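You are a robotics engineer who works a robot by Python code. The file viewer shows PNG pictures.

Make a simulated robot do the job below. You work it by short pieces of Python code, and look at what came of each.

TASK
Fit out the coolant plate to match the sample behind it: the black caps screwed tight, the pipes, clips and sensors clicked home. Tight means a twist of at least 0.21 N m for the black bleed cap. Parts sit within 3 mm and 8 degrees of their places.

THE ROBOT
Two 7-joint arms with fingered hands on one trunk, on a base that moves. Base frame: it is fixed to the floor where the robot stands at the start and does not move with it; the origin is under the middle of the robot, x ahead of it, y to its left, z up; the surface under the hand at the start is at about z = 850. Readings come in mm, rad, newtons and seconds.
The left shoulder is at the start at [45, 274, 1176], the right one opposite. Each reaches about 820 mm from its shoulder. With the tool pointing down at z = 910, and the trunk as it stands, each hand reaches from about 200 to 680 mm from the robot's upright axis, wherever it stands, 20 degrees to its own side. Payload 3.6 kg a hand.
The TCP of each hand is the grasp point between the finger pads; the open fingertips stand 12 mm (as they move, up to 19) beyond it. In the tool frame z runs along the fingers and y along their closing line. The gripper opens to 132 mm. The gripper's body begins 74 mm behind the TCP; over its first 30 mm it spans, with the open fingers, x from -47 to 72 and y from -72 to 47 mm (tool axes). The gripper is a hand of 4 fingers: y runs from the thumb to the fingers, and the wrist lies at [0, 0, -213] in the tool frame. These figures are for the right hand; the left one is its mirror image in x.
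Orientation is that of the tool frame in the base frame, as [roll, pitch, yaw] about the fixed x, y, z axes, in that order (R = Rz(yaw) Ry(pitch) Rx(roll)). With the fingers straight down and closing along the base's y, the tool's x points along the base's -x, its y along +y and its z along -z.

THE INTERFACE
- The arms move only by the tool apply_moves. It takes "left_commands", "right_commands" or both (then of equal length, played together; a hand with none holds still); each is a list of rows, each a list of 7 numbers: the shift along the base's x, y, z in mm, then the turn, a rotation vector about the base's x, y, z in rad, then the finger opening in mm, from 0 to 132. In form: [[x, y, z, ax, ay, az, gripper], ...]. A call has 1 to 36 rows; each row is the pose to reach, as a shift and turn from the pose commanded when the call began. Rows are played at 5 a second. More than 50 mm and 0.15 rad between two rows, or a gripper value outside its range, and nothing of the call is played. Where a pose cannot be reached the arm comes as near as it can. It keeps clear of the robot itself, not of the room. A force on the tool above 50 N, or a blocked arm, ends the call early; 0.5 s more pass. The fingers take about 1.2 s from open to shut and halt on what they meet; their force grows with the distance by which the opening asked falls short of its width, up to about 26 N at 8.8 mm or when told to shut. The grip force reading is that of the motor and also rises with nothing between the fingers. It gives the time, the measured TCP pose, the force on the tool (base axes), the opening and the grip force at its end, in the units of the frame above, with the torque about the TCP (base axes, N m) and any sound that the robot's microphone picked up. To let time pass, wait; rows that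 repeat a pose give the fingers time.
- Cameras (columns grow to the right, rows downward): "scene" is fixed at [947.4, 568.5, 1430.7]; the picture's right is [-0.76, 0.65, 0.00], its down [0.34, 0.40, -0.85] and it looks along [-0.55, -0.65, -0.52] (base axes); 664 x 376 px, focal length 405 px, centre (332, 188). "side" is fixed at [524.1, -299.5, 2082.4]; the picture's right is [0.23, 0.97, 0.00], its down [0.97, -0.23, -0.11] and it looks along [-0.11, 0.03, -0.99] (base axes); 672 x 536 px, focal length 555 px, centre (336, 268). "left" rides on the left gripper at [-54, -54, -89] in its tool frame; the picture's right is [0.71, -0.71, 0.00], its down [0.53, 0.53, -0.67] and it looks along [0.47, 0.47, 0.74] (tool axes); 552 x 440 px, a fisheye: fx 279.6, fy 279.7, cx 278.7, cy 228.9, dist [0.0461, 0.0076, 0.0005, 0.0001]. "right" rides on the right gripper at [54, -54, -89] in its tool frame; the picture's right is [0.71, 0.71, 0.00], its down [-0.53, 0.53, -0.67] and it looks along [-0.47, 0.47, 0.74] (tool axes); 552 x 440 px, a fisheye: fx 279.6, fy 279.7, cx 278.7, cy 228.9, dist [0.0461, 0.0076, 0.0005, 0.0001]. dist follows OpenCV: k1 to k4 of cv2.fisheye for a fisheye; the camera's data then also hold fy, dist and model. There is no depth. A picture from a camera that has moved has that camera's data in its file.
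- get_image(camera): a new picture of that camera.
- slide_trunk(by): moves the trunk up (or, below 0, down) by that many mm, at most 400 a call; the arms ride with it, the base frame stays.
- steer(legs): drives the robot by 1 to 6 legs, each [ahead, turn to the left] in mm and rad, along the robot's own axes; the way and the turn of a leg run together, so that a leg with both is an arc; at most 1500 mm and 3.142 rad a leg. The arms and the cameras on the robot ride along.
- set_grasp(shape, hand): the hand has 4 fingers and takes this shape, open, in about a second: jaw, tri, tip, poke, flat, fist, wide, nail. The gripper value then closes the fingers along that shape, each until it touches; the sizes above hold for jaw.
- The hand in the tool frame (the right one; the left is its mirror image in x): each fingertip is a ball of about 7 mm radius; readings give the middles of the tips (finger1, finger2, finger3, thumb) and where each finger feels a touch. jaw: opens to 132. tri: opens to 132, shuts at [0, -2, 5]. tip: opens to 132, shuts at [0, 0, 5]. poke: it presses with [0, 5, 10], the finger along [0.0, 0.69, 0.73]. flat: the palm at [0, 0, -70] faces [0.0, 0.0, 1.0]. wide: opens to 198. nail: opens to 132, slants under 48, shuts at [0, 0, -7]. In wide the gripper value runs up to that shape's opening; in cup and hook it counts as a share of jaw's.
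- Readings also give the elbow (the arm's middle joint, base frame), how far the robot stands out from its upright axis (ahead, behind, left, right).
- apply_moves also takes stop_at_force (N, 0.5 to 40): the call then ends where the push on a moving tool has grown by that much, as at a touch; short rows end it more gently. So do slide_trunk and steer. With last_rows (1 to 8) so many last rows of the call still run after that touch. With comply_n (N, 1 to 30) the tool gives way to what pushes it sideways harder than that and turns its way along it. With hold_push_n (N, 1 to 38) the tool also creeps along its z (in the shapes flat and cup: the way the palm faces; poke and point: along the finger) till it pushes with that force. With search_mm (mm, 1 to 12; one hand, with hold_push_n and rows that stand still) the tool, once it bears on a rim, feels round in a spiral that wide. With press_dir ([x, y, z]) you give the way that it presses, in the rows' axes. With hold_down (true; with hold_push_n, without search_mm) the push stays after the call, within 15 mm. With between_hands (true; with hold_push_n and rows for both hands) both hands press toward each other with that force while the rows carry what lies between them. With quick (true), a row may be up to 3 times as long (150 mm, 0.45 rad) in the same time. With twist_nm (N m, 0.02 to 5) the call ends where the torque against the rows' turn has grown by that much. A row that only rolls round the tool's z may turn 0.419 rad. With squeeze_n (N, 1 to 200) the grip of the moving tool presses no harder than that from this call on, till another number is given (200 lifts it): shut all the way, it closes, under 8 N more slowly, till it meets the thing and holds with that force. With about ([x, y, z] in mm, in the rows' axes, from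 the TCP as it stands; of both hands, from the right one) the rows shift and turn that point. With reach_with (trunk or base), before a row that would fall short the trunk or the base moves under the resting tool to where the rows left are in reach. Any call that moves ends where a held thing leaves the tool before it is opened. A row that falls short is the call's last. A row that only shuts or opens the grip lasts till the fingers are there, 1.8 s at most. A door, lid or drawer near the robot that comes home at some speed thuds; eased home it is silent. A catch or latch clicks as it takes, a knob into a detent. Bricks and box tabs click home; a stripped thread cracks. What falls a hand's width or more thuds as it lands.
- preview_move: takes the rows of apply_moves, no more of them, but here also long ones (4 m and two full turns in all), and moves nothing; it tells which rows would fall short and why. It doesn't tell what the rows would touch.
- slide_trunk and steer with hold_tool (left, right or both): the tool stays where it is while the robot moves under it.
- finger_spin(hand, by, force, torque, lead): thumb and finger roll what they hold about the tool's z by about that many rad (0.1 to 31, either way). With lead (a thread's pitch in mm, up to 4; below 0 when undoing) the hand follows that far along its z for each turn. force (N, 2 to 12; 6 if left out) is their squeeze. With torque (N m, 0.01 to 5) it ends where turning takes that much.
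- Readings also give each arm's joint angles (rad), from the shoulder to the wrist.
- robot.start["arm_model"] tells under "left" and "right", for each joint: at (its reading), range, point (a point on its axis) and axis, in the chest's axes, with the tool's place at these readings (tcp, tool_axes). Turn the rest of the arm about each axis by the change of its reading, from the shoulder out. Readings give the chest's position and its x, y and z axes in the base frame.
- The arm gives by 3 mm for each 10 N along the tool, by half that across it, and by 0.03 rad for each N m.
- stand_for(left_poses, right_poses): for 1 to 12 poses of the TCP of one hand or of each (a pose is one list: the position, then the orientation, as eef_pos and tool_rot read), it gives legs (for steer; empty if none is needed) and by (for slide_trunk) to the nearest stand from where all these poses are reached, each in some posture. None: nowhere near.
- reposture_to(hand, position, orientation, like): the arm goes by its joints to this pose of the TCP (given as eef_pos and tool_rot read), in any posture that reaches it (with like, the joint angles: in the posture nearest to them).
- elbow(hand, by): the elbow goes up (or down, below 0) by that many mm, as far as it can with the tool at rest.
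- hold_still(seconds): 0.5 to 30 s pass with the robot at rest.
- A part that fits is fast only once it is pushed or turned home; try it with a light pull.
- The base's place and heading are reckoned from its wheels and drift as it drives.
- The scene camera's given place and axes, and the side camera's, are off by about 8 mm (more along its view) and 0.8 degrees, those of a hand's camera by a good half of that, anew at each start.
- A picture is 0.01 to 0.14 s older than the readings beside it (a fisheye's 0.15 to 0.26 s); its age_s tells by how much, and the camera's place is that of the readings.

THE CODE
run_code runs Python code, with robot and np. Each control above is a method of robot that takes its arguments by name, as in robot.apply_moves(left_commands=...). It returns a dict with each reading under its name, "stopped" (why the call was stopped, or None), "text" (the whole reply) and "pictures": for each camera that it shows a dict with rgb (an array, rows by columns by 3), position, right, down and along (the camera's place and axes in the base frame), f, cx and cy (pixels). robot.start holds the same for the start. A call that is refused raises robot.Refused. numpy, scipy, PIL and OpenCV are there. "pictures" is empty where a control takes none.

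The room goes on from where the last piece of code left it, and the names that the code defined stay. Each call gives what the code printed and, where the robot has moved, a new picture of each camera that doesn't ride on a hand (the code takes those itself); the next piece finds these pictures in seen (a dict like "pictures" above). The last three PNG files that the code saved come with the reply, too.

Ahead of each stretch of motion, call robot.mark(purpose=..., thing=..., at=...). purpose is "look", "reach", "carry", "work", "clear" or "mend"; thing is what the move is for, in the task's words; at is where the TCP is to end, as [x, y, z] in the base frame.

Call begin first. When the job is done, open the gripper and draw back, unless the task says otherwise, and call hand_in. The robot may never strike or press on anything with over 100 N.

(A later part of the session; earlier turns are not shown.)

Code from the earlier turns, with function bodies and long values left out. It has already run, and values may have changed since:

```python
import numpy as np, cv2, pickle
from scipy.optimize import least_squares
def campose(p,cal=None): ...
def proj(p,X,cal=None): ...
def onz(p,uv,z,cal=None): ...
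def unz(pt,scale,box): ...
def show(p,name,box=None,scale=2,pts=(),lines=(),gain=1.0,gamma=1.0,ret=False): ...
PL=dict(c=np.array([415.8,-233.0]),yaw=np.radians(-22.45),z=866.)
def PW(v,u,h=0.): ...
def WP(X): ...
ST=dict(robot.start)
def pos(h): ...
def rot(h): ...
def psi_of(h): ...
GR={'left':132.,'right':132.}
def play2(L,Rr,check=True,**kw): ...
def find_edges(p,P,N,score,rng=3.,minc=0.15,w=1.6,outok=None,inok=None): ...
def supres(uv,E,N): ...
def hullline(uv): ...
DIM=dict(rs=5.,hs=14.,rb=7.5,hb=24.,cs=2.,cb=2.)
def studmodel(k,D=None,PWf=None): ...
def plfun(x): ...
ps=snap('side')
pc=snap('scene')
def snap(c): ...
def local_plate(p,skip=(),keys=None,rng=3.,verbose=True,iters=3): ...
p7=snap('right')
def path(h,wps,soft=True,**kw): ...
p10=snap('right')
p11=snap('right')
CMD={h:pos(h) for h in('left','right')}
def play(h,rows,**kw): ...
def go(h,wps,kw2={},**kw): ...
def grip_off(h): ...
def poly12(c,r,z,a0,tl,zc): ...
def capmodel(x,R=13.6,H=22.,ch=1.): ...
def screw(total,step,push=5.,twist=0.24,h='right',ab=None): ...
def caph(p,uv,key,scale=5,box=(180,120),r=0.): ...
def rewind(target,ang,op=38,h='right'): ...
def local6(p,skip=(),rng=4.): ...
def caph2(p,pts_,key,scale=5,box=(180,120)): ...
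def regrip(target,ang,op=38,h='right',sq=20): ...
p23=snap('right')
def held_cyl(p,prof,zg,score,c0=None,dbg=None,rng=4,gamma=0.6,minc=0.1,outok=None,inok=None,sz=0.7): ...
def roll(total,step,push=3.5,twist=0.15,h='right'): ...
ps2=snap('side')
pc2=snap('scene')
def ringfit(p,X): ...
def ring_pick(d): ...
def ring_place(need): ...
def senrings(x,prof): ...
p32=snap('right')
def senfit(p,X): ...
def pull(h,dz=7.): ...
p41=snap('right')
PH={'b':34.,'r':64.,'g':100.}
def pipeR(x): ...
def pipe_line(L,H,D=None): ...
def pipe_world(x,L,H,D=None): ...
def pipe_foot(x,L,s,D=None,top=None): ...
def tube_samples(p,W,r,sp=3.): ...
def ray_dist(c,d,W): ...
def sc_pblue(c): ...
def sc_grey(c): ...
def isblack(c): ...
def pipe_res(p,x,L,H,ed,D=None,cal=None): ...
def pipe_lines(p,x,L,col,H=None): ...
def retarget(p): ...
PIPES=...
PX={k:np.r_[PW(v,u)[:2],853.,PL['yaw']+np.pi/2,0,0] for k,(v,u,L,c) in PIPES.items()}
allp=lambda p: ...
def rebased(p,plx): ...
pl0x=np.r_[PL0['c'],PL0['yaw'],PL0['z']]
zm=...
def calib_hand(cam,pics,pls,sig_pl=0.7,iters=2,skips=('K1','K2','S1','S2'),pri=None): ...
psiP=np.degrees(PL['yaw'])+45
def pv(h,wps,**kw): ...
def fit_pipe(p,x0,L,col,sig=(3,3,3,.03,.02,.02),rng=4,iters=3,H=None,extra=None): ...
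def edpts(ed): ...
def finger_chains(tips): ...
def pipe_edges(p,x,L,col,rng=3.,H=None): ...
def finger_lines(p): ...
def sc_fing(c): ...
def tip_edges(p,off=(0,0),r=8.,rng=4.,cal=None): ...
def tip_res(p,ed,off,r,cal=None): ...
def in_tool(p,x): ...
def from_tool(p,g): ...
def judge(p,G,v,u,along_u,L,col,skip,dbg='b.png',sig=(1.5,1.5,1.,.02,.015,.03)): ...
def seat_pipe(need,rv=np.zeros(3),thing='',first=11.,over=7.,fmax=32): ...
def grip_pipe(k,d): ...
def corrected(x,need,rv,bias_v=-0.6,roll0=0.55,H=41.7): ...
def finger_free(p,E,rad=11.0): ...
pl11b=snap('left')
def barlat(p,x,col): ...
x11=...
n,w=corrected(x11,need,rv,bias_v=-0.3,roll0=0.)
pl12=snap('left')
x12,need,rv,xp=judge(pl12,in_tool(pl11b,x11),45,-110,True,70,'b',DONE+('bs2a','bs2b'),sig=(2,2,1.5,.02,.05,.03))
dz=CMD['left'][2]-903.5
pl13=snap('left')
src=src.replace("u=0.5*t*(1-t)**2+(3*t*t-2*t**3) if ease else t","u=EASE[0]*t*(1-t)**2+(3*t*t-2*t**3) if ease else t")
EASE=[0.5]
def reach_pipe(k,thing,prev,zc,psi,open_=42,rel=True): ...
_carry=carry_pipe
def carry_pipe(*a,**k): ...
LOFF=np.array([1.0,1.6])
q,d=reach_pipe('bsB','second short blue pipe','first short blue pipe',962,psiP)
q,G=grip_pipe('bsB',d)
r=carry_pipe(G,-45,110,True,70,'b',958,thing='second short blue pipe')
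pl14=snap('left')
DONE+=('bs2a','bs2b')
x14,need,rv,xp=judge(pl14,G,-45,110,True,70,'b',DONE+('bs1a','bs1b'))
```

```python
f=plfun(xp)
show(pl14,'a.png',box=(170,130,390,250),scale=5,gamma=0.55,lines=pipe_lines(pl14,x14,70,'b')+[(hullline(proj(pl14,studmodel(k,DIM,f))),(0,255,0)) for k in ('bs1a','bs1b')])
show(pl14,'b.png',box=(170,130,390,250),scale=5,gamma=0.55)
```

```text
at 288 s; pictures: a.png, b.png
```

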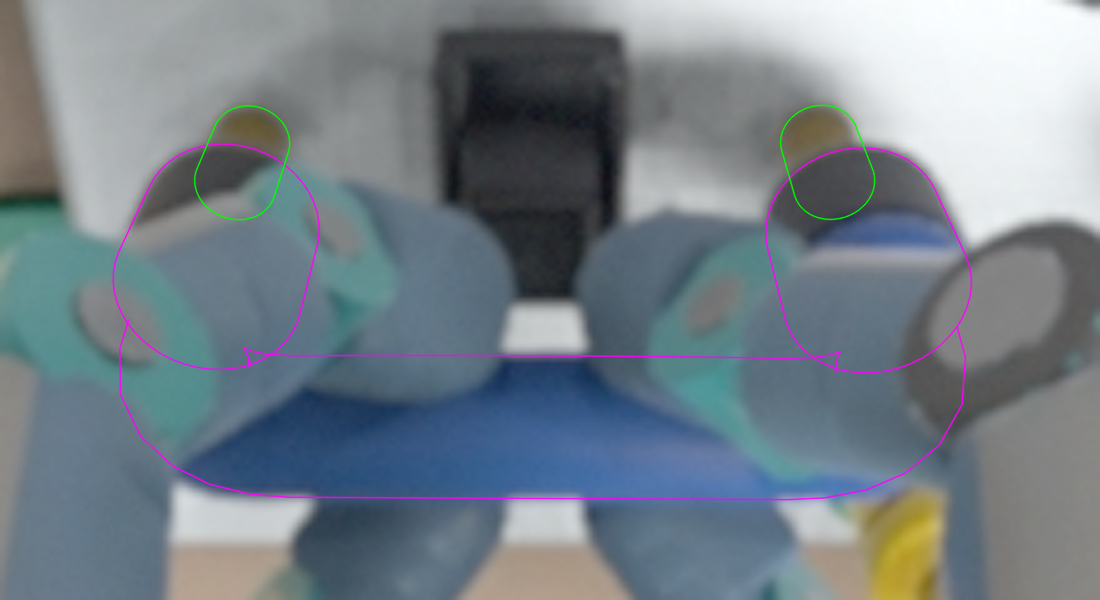

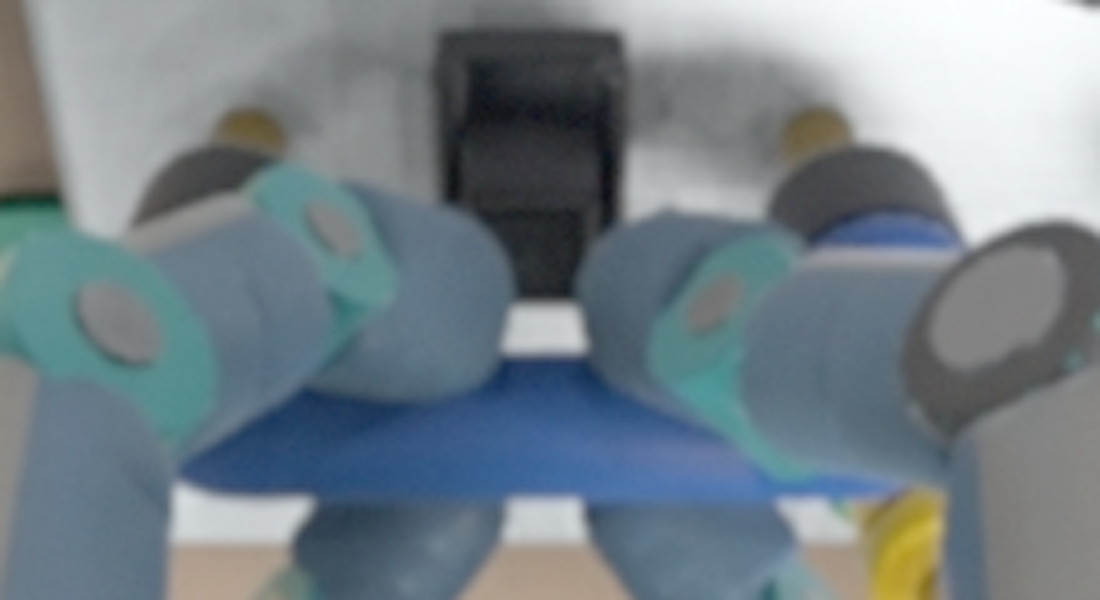

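```python
r=seat_pipe(np.array([1.1,0.7,-19.0]),np.array([0,0,0.005]),thing='second short blue pipe')
pl15=snap('left'); show(pl15,'a.png',box=(170,130,390,250),scale=5,gamma=0.55)
if 'snap' in str(r.get('heard')):
    F,rise=pull('left',ST['left_contact_force'][2]*0.33+4.5)
```

```text
left pos [ 413.9 -113.   910.6] psi 22.95 tilt [0.08 0.26] F [-0.2, 0.0, 0.2] M [0.01, 0.03, -0.01] w 24.0 gf 25.9 | stopped: None | left_touch: [[-11.5, 2.5, 1.7], [-1.5, 11.6, 2.0], [12.5, -1.9, 3.2], [1.6, -10.7, 2.4]] ; left joints allow a turn about the tool's z of: [3.84, -2.094]
left pos [ 414.3 -113.3  902.2] psi 22.95 tilt [-0.08  0.19] F [-3.1, 3.1, 10.4] M [0.02, 0.03, 0.01] w 23.6 gf 25.4 | stopped: None | left_touch: [[-12.0, 2.1, 1.8], [-1.6, 11.3, 2.4], [12.0, -2.3, 1.7], [1.9, -10.1, 2.2]] ; left joints allow a turn about the tool's z of: [3.84, -2.094] ; heard: snap
home expected 905.5 now 902.2
left pos [ 414.7 -113.9  904.4] psi 23.01 tilt [-0.13  0.29] F [-2.3, 0.0, -7.4] M [0.01, 0.0, 0.02] w 23.5 gf 26.1 | stopped: None | left_touch: [[-12.9, 2.0, 3.6], [-1.9, 13.1, 3.0], [11.4, -2.5, 3.1], [2.1, -10.8, 3.1]] ; left joints allow a turn about the tool's z of: [3.84, -2.094]
pull -7.4 rose 2.2
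at 293 s; pictures: scene, side, a.png
```

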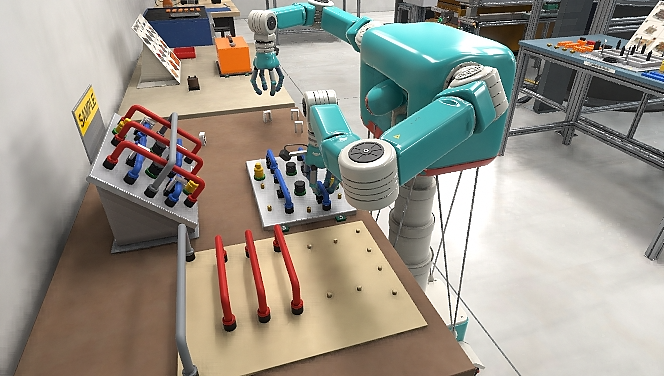

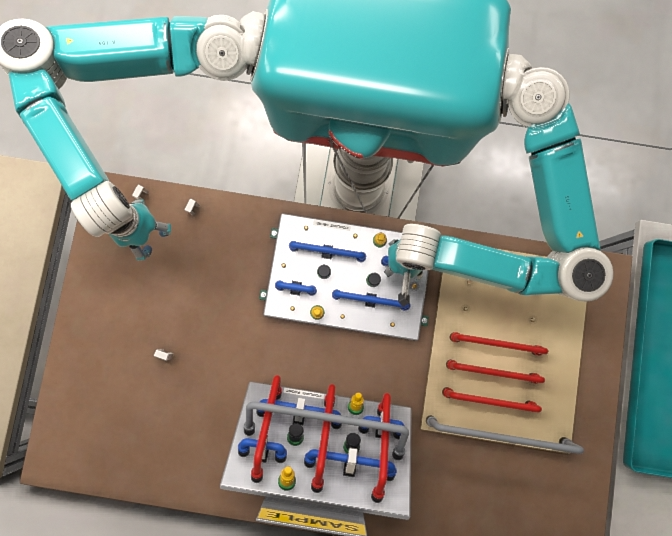

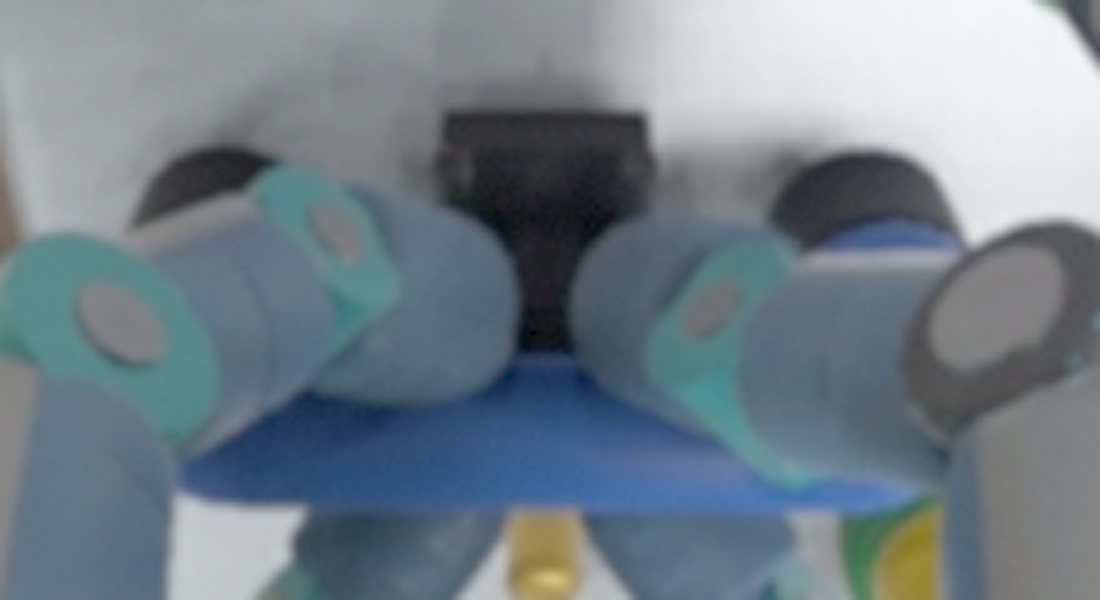

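```python
lib14=r'''
CD=dict(L=28.,W=14.4,H=46.,t=6.)
def clip_boxes(x,D=None):
    D=D or CD; L,W,H,t=D['L'],D['W'],D['H'],D['t']; Rm=pipeR(x)
    bx=lambda a,b,z0,z1:x[:3]+np.array([[u,v,z] for u in (a,b) for v in (-W/2,W/2) for z in (z0,z1)])@Rm.T
    return [bx(-L/2,-L/2+t,0,H-t),bx(L/2-t,L/2,0,H-t),bx(-L/2,L/2,H-t,H)]
def clip_edges(p,x,rng=3.,score=None,outok=None,inok=None,minc=0.1):
    B=[proj(p,b) for b in clip_boxes(x)]; H=[cv2.convexHull(b.astype(np.float32)) for b in B]; out=[]
    for i,b in enumerate(B):
        h=H[i].reshape(-1,2).astype(float); P=[];N=[]
        for a,c in zip(h,np.roll(h,-1,0)):
            l=np.linalg.norm(c-a)
            if l<2.5: continue
            n=np.array([c[1]-a[1],a[0]-c[0]])/l; n*=np.sign(n@(a-h.mean(0)))
            m=min(1.5,l/3)
            for t in np.linspace(m,l-m,max(1,int((l-2*m)/1.5))):
                q=a+(c-a)*t/l
                if all(cv2.pointPolygonTest(H[j],(float(q[0]+n[0]*1.5),float(q[1]+n[1]*1.5)),True)<-0.5 for j in range(3) if j!=i): P.append(q);N.append(n)
        if not P: out.append((np.zeros((0,2)),)*2); continue
        E,NN=find_edges(p,np.array(P),np.array(N),score or sc_cw,rng=rng,minc=minc,outok=outok,inok=inok)
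        ok=finger_free(p,E); out.append((E[ok],NN[ok]))
    return out
def sc_cw(c): return (c[...,2]-c[...,0])/(c.sum(-1)/3+25)+0.15*np.log(c.sum(-1)/3+12)
def clip_res(p,x,ed,D=None):
    return np.concatenate([supres(proj(p,b),E,N)/0.6/max(1,np.sqrt(len(E)/20)) for b,(E,N) in zip(clip_boxes(x,D),ed) if len(E)]+[np.zeros(0)])
def clip_lines(p,x): return [hullline(proj(p,b)) for b in clip_boxes(x)]
ontable=lambda c:c[0]>c[2]+6
'''
open('lib.py','a').write(lib14); exec(lib14)
sd=retarget(snap('side')); sc=retarget(snap('scene'))
for p in (ps,pc,ps2,pc2): retarget(p)
q10=rebased(p10,pl0x); q11=rebased(p11,pl0x); q7=rebased(p7,pl0x+[0,0,0,-1.5]); q23=rebased(p23,pl0x)
CX={}
def cinit(v,u,yaw): return np.r_[PW(v,u)[:2],850,np.radians(yaw),0,0]
# first guesses of the angles from the top faces
def topface(p,pts_,sc_,box,H=46):
    Q=np.array([onz(p,unz(a,sc_,box),850+H) for a in pts_]); d=(Q[1]-Q[0]+Q[2]-Q[3]); print(WP(Q.mean(0)).round(1),np.degrees(np.arctan2(d[1],d[0])).round(1),np.linalg.norm(d/2).round(1),np.linalg.norm(Q[3]-Q[0]).round(1))
topface(q11,[(482,150),(660,0),(730,92),(555,224)],2,(0,0),44)
topface(p41,[(778,215),(848,206),(848,238),(785,250)],2,(0,0),44)
topface(q11,[(1020,545),(1088,528),(1093,545),(1025,560)],2,(0,0),44)
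show(ps2,'a.png',box=(105,175,215,255),scale=10); show(p41,'b.png',box=(360,75,440,140),scale=12)
```

```text
[  -5.3 -505.    27.9] 176.7 23.9 11.6
[ -94.4 -372.2   27.9] 140.9 26.7 14.4
[ -83.3 -392.2   27.9] 144.8 23.1 8.9
at 293 s; pictures: a.png, b.png
```

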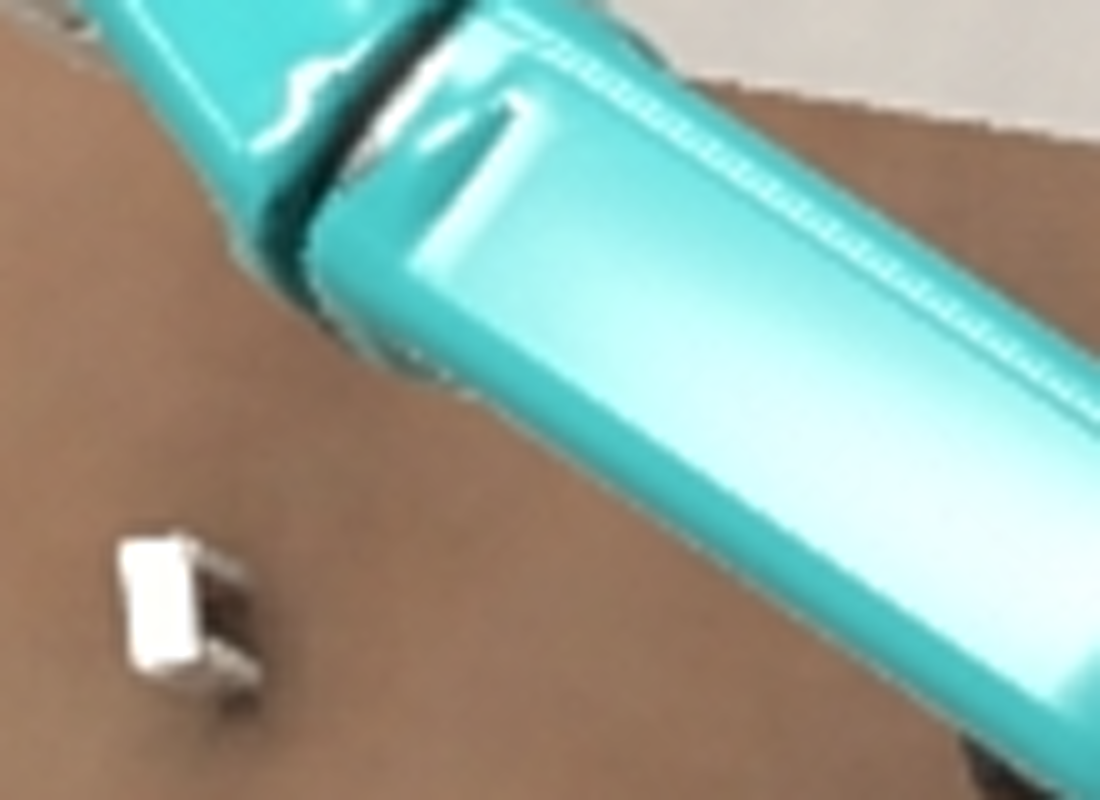

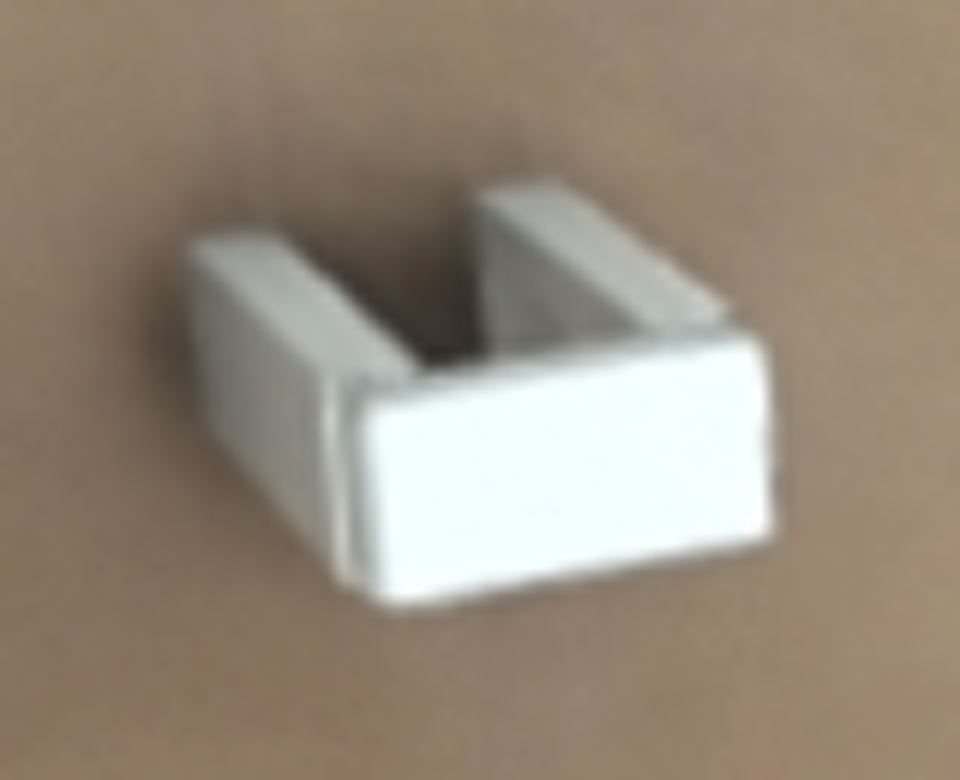

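```python
CD.update(H=41.)
CX={'c1':cinit(230,-364.5,57),'c2':cinit(-6,-502.5,-3),'c3':cinit(-110,-487,-30),'c4':cinit(-96,-368,-39)}
views={'c1':[ps,q7,rebased(p32,np.r_[PL['c']-[0.1,-0.6],PL['yaw'],866])],'c2':[ps,q10,q11,q23,p41],'c3':[ps,q10],'c4':[ps,p41,q11]}
# coarse search of angle and place for each clip
for k in CX:
    best=None
    for dyaw in ([0] if k!='c3' else np.radians(np.arange(-60,61,15))):
        x=CX[k].copy(); x[3]+=dyaw
        for it in range(3):
            ED=[clip_edges(p,x,rng=2 if p['cam']=='side' else 5,outok=ontable) for p in views[k]]
            s=least_squares(lambda y:np.concatenate([clip_res(p,np.r_[y[:2],850,y[2],0,0],e) for p,e in zip(views[k],ED)]),x[[0,1,3]],loss='soft_l1',x_scale=[1,1,.05]); x[[0,1,3]]=s.x
        n=sum(len(E) for e in ED for E,N in e); score=s.cost/n-0.002*n
        if best is None or score<best[0]: best=(score,x.copy(),n)
    CX[k]=best[1]; print(k,WP(best[1][:3]).round(1),np.degrees(best[1][3]).round(1),best[0],best[2])
ks=list(CX)
for it in range(2):
    ED={k:[clip_edges(p,CX[k],rng=2 if p['cam']=='side' else 3.5,outok=ontable) for p in views[k]] for k in ks}
    def res(y):
        D=dict(zip('LWHt',y[:4])); return np.concatenate([clip_res(p,np.r_[y[4+3*i:6+3*i],850,y[6+3*i],0,0],e,D) for i,k in enumerate(ks) for p,e in zip(views[k],ED[k])])
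    s=least_squares(res,np.r_[[CD[c] for c in 'LWHt'],np.concatenate([CX[k][[0,1,3]] for k in ks])],loss='soft_l1',x_scale='jac')
    CD.update(zip('LWHt',s.x[:4]))
    for i,k in enumerate(ks): CX[k][[0,1,3]]=s.x[4+3*i:7+3*i]
print(CD)
for k in ks: print(k,CX[k][:2].round(1),WP(CX[k][:3]).round(1),np.degrees(CX[k][3]).round(1))
al=lambda p:sum([clip_lines(p,CX[k]) for k in ks],[])
show(ps,'a.png',box=(105,175,215,255),scale=9,lines=al(ps)); show(q10,'b.png',box=(330,50,552,270),scale=4,lines=al(q10)); show(p41,'c.png',box=(160,0,440,140),scale=4,lines=al(p41))
```

```text
c1 [ 231.9 -364.9  -16.1] 57.0 0.6367943930540955 203
c2 [  -6.4 -504.4  -16.1] -3.6 -0.023998005923255628 394
c3 [-107.  -489.2  -16.1] -35.3 0.13468128366079976 105
c4 [ -94.1 -369.8  -16.1] -39.1 0.4156386723895561 183
{'L': np.float64(28.631215746916098), 'W': np.float64(13.498985126961612), 'H': np.float64(38.360052715568294), 't': np.float64(6.517466267844643)}
c1 [ 490.2 -657.9] [ 231.8 -363.8  -16.1] 59.1
c2 [ 216.7 -697.6] [  -6.  -504.6  -16.1] -3.7
c3 [ 129.1 -644.6] [-107.2 -488.9  -16.1] -36.4
c4 [ 186.4 -538.4] [ -94.7 -368.9  -16.1] -38.8
at 293 s; pictures: a.png, b.png, c.png
```

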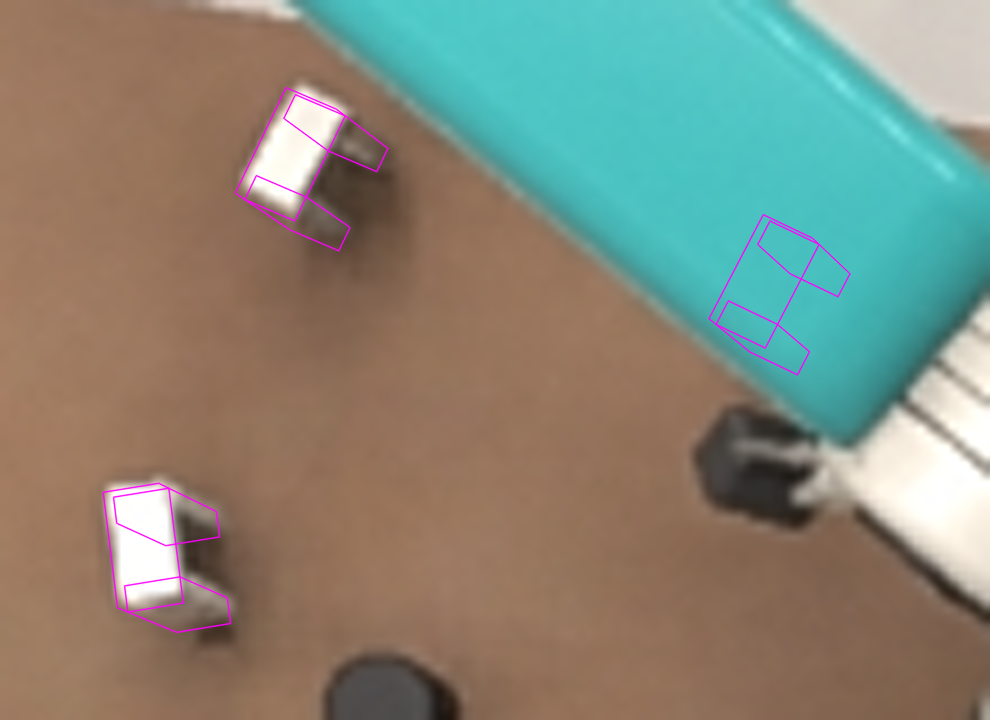

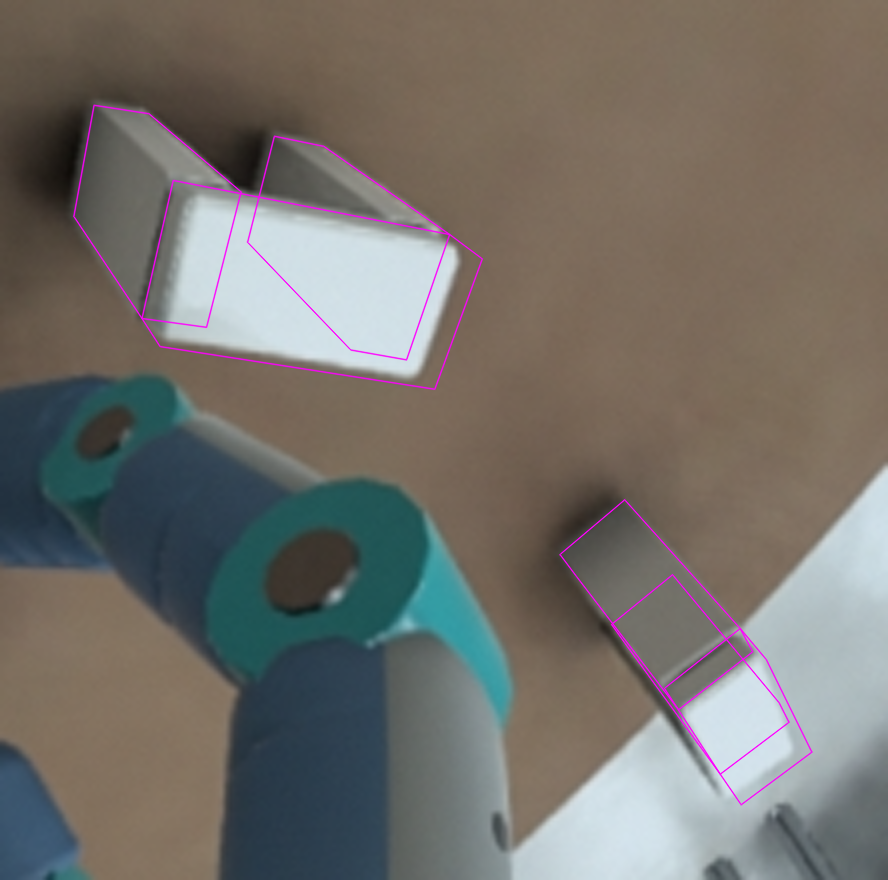

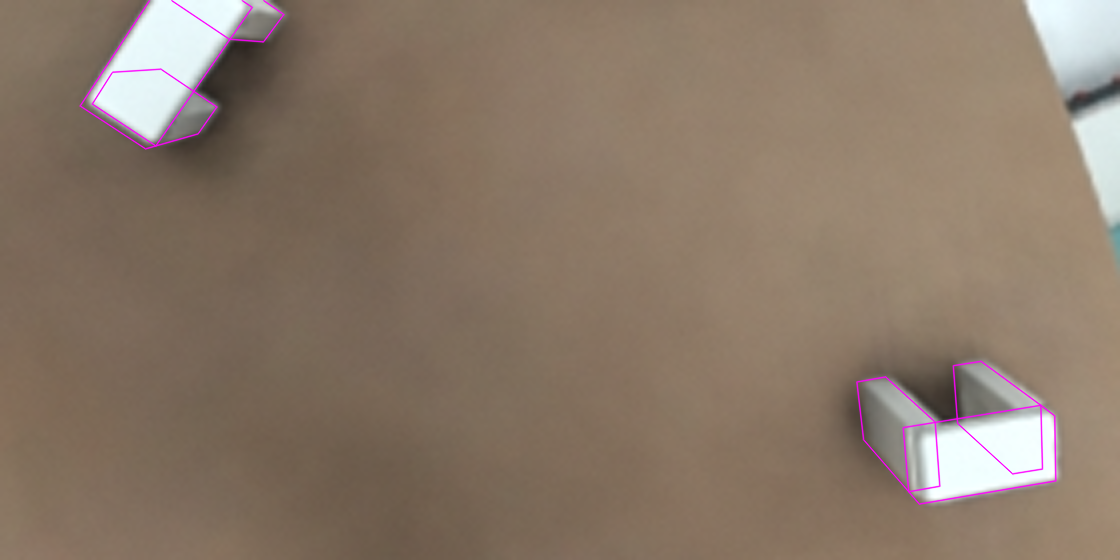

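```python
def clip_psi(x,near=-50):
    a=np.degrees(x[3])+135; return a+180*np.round((near-a)/180)
robot.mark(purpose='clear',thing='second short blue pipe',at=list(PW(95,340,135)))
play('left',[[0,0,0,0,0,0,40]],check=False)
pL=pos('left'); W_=PW(95,340,135)
Lr=path('left',[[pL[0],pL[1],975],W_],psi=psiP,grip=42,soft=False)
k='c2'; X=CX[k][:2]
Rr=path('right',[[*X,960],[*X,899]],psi=clip_psi(CX[k]),grip=42,turn=(0,0.7),nmin=len(Lr)-1)
robot.mark(purpose='reach',thing='first clip',at=[*X,888.5])
cl,cr_=CMD['left'].copy(),CMD['right'].copy()
r=play2(Lr,Rr); CMD['left']=0.5*(cl+Lr[-1][:3]+pos('left')); CMD['right']=0.5*(cr_+Rr[-1][:3]+pos('right'))
p42=snap('right')
def fit_clip(p,x0,sig,rng=4,outok=None,inok=None,score=None,iters=3,extra=None,minc=0.1):
    x=np.array(x0,float); sig=np.array(sig,float)
    for it in range(iters):
        ed=clip_edges(p,x,rng=rng if it==0 else 2.5,outok=outok,inok=inok,score=score,minc=minc)
        s=least_squares(lambda x:np.r_[clip_res(p,x,ed),(x-x0)/sig,extra(x) if extra else []],x,loss='soft_l1',x_scale=sig); x=s.x
    sd=np.sqrt(np.diag(np.linalg.inv(s.jac.T@s.jac)))
    print('clip fit',(x-x0)[:3].round(2),np.degrees(x-x0)[3:].round(2),[len(e[0]) for e in ed],'sd',sd[:3].round(2),np.degrees(sd[3:]).round(2)); return x,ed
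x,ed=fit_clip(p42,CX[k],(3,3,0.7,.06,.001,.001),outok=ontable)
show(p42,'a.png',box=(190,110,370,280),scale=5,lines=clip_lines(p42,x),pts=[e for E,N in ed for e in E])
print(x[:2]-pos('right')[:2],clip_psi(x)-psi_of('right'))
```

```text
left pos [ 414.2 -112.8  903.7] psi 23.01 tilt [-0.08  0.19] F [-0.5, 0.0, 0.2] M [-0.01, -0.01, 0.0] w 40.6 gf 0.2 | stopped: None | left joints allow a turn about the tool's z of: [3.84, -2.094]
left pos [ 630.5   43.6 1003.7] psi 22.61 tilt [0.04 0.05] F [0.8, 0.5, 0.0] M [-0.01, 0.0, 0.0] w 41.9 gf 0.0 | stopped: None | left joints allow a turn about the tool's z of: [2.967, -2.967] ; right joints allow a turn about the tool's z of: [3.665, -2.269]
right pos [ 217.4 -696.6  897.5] psi -48.33 tilt [0.03 0.02] F [-0.4, 0.5, -0.1] M [0.02, -0.02, -0.01] w 43.5 gf 0.1 | stopped: None | left joints allow a turn about the tool's z of: [2.967, -2.967] ; right joints allow a turn about the tool's z of: [3.665, -2.269]
clip fit [-0.14  1.68 -0.29] [-1.66 -0.01 -0.5 ] [62, 6, 87] sd [0.37 0.17 0.51] [0.28 0.06 0.26]
[-0.81054581  0.67555653] -2.058263795541137
at 297 s; pictures: scene, side, a.png
```

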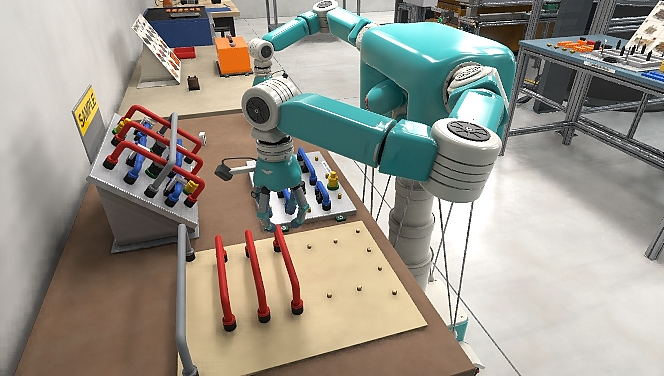

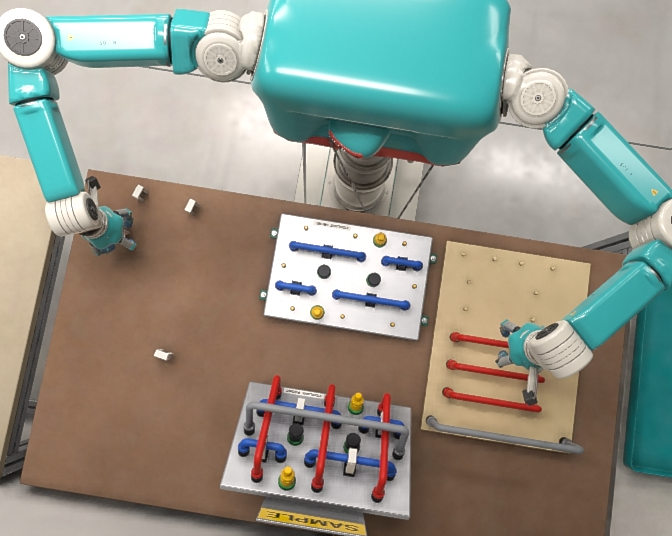

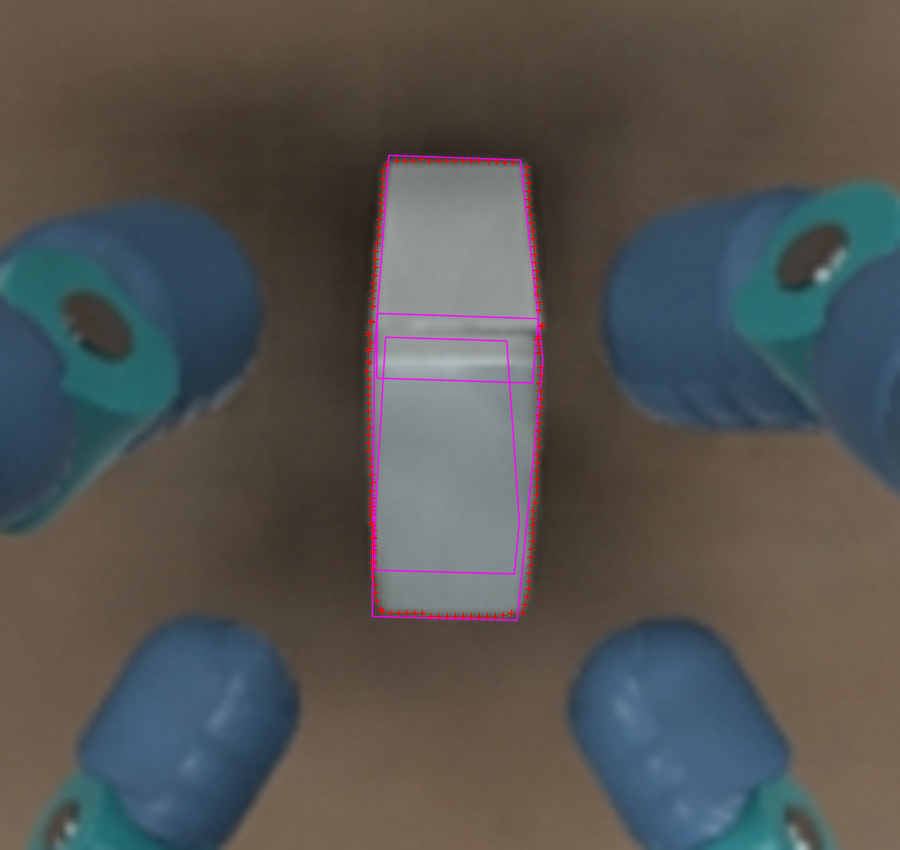

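```python
import inspect
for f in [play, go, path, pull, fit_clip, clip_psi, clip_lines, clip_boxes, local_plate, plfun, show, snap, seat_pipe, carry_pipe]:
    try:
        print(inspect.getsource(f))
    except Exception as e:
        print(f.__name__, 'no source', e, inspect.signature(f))
print(CD, CX)
print(pos('right'), psi_of(rot('right')) if True else None)
```

```text
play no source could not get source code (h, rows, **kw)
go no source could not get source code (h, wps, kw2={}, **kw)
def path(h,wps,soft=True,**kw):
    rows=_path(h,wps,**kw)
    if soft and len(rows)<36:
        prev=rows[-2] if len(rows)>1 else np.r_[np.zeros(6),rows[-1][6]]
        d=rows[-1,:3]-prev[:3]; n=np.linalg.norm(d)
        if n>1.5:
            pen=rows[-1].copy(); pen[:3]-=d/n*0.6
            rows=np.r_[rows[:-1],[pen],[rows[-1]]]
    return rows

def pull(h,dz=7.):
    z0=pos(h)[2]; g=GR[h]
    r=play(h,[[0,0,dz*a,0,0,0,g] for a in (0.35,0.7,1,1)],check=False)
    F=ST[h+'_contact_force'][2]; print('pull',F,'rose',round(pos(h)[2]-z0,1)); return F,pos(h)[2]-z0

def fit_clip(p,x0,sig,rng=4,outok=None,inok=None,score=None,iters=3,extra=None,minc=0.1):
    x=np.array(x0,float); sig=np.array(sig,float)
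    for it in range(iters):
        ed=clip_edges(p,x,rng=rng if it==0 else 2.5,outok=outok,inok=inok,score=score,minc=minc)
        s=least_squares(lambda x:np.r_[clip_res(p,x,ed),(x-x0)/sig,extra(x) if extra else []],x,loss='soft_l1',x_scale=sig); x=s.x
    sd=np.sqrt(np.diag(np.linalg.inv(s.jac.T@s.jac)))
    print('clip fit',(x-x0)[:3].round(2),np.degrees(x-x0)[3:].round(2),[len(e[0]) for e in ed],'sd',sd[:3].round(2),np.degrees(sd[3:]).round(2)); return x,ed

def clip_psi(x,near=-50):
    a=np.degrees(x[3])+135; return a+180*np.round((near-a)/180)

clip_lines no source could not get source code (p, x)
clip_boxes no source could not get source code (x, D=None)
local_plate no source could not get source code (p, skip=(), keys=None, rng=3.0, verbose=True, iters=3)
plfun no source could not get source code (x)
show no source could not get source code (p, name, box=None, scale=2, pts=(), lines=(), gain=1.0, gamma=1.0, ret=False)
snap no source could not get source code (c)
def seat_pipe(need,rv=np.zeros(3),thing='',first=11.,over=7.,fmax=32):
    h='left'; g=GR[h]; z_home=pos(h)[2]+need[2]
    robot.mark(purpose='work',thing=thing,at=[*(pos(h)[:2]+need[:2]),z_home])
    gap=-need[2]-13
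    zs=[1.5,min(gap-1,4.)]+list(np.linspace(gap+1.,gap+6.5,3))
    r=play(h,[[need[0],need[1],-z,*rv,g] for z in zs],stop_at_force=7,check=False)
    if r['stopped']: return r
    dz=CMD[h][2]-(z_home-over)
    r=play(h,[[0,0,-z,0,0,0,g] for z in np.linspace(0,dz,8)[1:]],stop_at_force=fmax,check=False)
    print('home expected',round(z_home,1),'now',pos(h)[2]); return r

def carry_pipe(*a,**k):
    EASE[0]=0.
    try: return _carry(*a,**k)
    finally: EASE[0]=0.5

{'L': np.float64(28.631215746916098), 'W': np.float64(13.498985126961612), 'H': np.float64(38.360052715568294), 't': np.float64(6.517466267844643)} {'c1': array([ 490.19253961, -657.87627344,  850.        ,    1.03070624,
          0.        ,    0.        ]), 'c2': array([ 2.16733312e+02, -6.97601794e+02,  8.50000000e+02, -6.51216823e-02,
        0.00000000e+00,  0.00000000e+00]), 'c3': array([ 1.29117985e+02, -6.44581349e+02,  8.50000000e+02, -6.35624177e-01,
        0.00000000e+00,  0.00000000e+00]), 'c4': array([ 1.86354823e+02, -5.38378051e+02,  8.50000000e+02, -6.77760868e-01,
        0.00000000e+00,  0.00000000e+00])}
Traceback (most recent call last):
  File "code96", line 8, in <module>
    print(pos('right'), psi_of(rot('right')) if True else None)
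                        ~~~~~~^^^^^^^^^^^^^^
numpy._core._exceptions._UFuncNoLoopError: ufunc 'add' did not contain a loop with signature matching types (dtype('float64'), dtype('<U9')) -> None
at 297 s; pictures: none, as the robot has not moved
```

```python
print(ST.keys())
print(pos('right'), CMD, GR, EASE)
p=snap('right')
show(p,'a.png',scale=2,lines=clip_lines(p,CX['c2']))
```

```text
dict_keys(['stopped', 'text', 't', 'left_eef_pos', 'left_tool_rot', 'left_contact_force', 'left_moment', 'left_width', 'left_finger_force', 'left_shape', 'left_fingertips', 'left_joint angles', 'left_elbow', 'right_eef_pos', 'right_tool_rot', 'right_contact_force', 'right_moment', 'right_width', 'right_finger_force', 'right_shape', 'right_fingertips', 'right_joint angles', 'right_elbow', 'trunk travel left (down, up)', 'robot x, y, heading', 'stands out', 'chest position', 'chest axes', 'pictures', 'arm_model', "left joints allow a turn about the tool's z of", "right joints allow a turn about the tool's z of", 'right_touch', 'stopped in row 5 (right hand)', 'left_mean force', 'right_mean force', 'stopped in row 6 (right hand)', 'stopped in row 33 (right hand)', 'stopped in row 24 (right hand)', 'stopped in row 9 (right hand)', 'heard', 'left_touch'])
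[ 217.4 -696.6  897.5] {'left': array([ 631.16341924,   44.04920956, 1003.40147413]), 'right': array([ 217.01665604, -697.3508972 ,  898.3       ])} {'left': 42.0, 'right': 42.0} [0.5]
at 297 s; pictures: a.png
```

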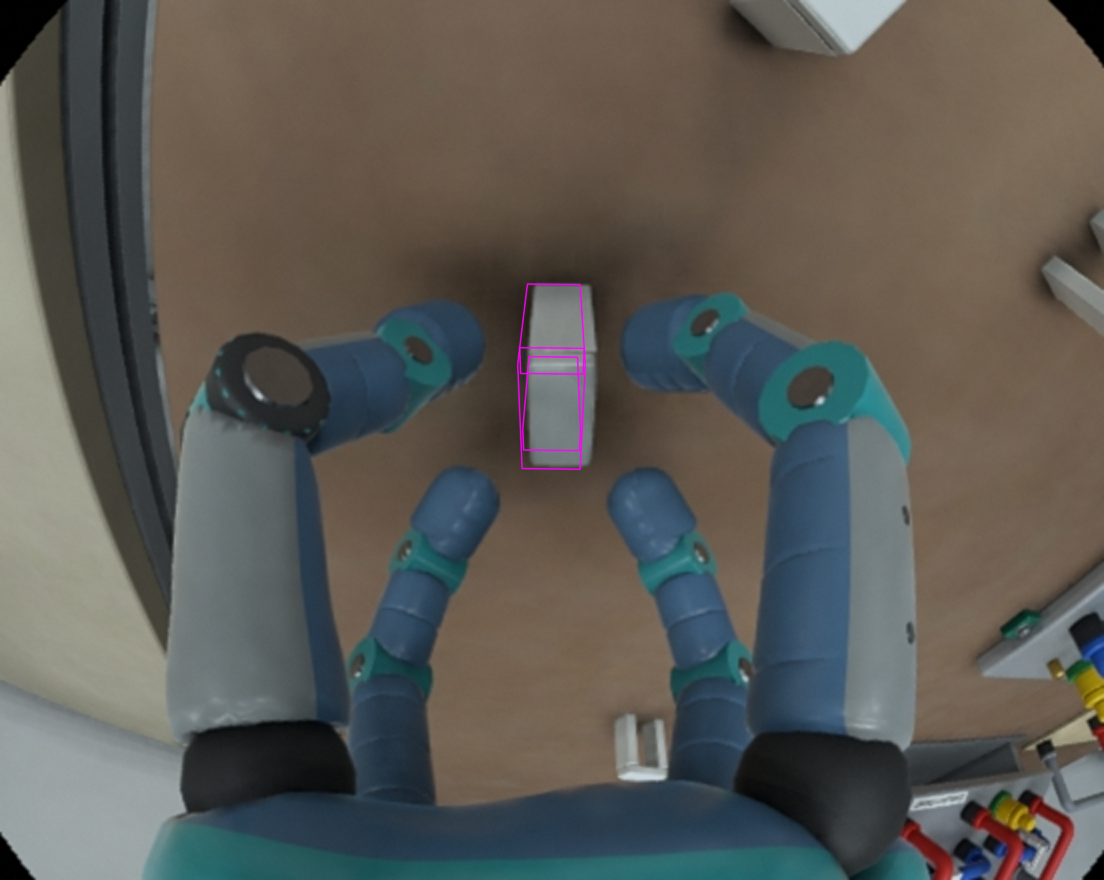

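```python
T=np.array(ST['right_fingertips'],float) if not isinstance(ST['right_fingertips'],dict) else np.array(list(ST['right_fingertips'].values()),float)
print(ST['right_fingertips'], pos('right'), T.mean(0))
print(grip_off('right'))
def ball(p,c,r=7):
    C=campose(p)[0]; d=c-C; d/=np.linalg.norm(d); a=np.cross(d,[0,0,1.]); a/=np.linalg.norm(a); b=np.cross(d,a)
    return np.array([c+r*(np.cos(t)*a+np.sin(t)*b) for t in np.linspace(0,2*np.pi,30)])
L0=clip_lines(p,CX['c2']); print(type(L0),len(L0),L0[0])
TT=T if T[0,2]>500 else pos('right')+T@rot('right').T
x=CX['c2'].copy(); x[:2]=pos('right')[:2]+[-0.8,0.7]
show(p,'a.png',box=(176,110,376,290),scale=5,lines=clip_lines(p,x)+[(proj(p,ball(p,c)),(0,255,0)) for c in TT])
```

```text
[[27.7, 0.5, 5.1], [-0.1, 28.0, 5.3], [-27.3, 0.0, 4.8], [-0.9, -28.7, 4.8]] [ 217.4 -696.6  897.5] [-0.15 -0.05  5.  ]
[ 0.2  -0.35  0.  ]
<class 'list'> 3 [[291.5933  173.67302]
 [291.02057 186.57881]
 [259.8     186.24275]
 [259.33932 173.33473]
 [263.20386 141.52345]
 [289.5605  141.79323]
 [291.5933  173.67302]]
at 297 s; pictures: a.png
```

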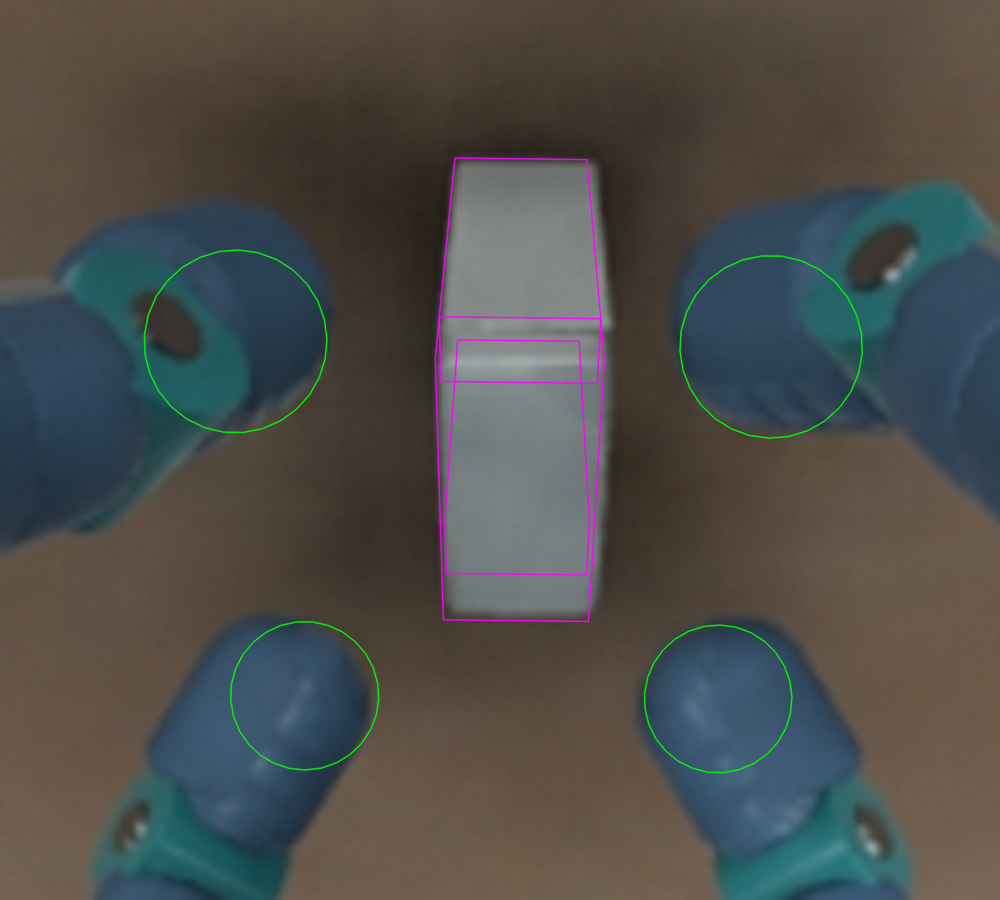

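```python
d=np.array([-0.8,1.3,-9.4])
r=play('right',[[*(d*[0.9,0.9,0.6]),0,0,0,42],[*d,0,0,0,42],[*d,0,0,0,12]],check=False)
print(r['text'][:900])
p43=snap('right')
x=CX['c2'].copy(); x[:2]=[216.6,-695.7]
show(p43,'a.png',box=(176,110,376,290),scale=5,lines=clip_lines(p43,x))
```

```text
right pos [ 215.8 -696.7  889. ] psi -48.74 tilt [-0.1   0.06] F [0.4, -0.4, -0.1] M [0.0, 0.02, 0.0] w 22.2 gf 23.8 | stopped: None | right_touch: [[13.1, -3.2, 5.7], [-2.8, 13.2, 5.8], [-13.5, 3.3, 7.1], [1.4, -12.1, 3.6]] ; right joints allow a turn about the tool's z of: [3.665, -2.269]
t: 298.8
left_eef_pos: [630.1, 43.2, 1003.7]
left_tool_rot: [3.139, 0.0, -2.75]
left_contact_force: [0.3, -0.2, -0.9]
left_moment: [-0.01, 0.02, -0.02]
left_width: 41.9
left_finger_force: 0.0
left_shape: jaw
left_fingertips: [[-27.6, -0.1, 4.5], [0.7, 28.4, 5.4], [28.0, 0.1, 4.9], [0.0, -26.9, 5.0]]
left_joint angles: [1.197, 1.232, -0.909, 1.74, -1.531, 1.731, -0.019]
left_elbow: [491.9, 293.2, 1171.7]
right_eef_pos: [215.8, -696.7, 889.0]
right_tool_rot: [-3.141, -0.002, 2.291]
right_contact_force: [0.4, -0.4, -0.1]
right_moment: [0.0, 0.02, 0.0]
right_width: 22.2
right_finger_force: 23.8
right_shape: jaw
right_fingertips: [[15.9, 0.1, 3.3], [-0.1, 15.3, 4.2], [-16.3, 0.3, 3.9], [-0.3, -13.9, 4.3]]
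right_touch: [[13.1, -3.2, 5.7], [-2.8, 13.2, 5.8], [-13.5, 3.3, 7.1], [1.4, -12.1, 3.6]]
right_joint angles: [0.705, 1.669, -0.929, 1.897, 1.62, -1.262, -0.679]
right_elbow: [-58.2, -678.8,
at 299 s; pictures: scene, side, a.png
```

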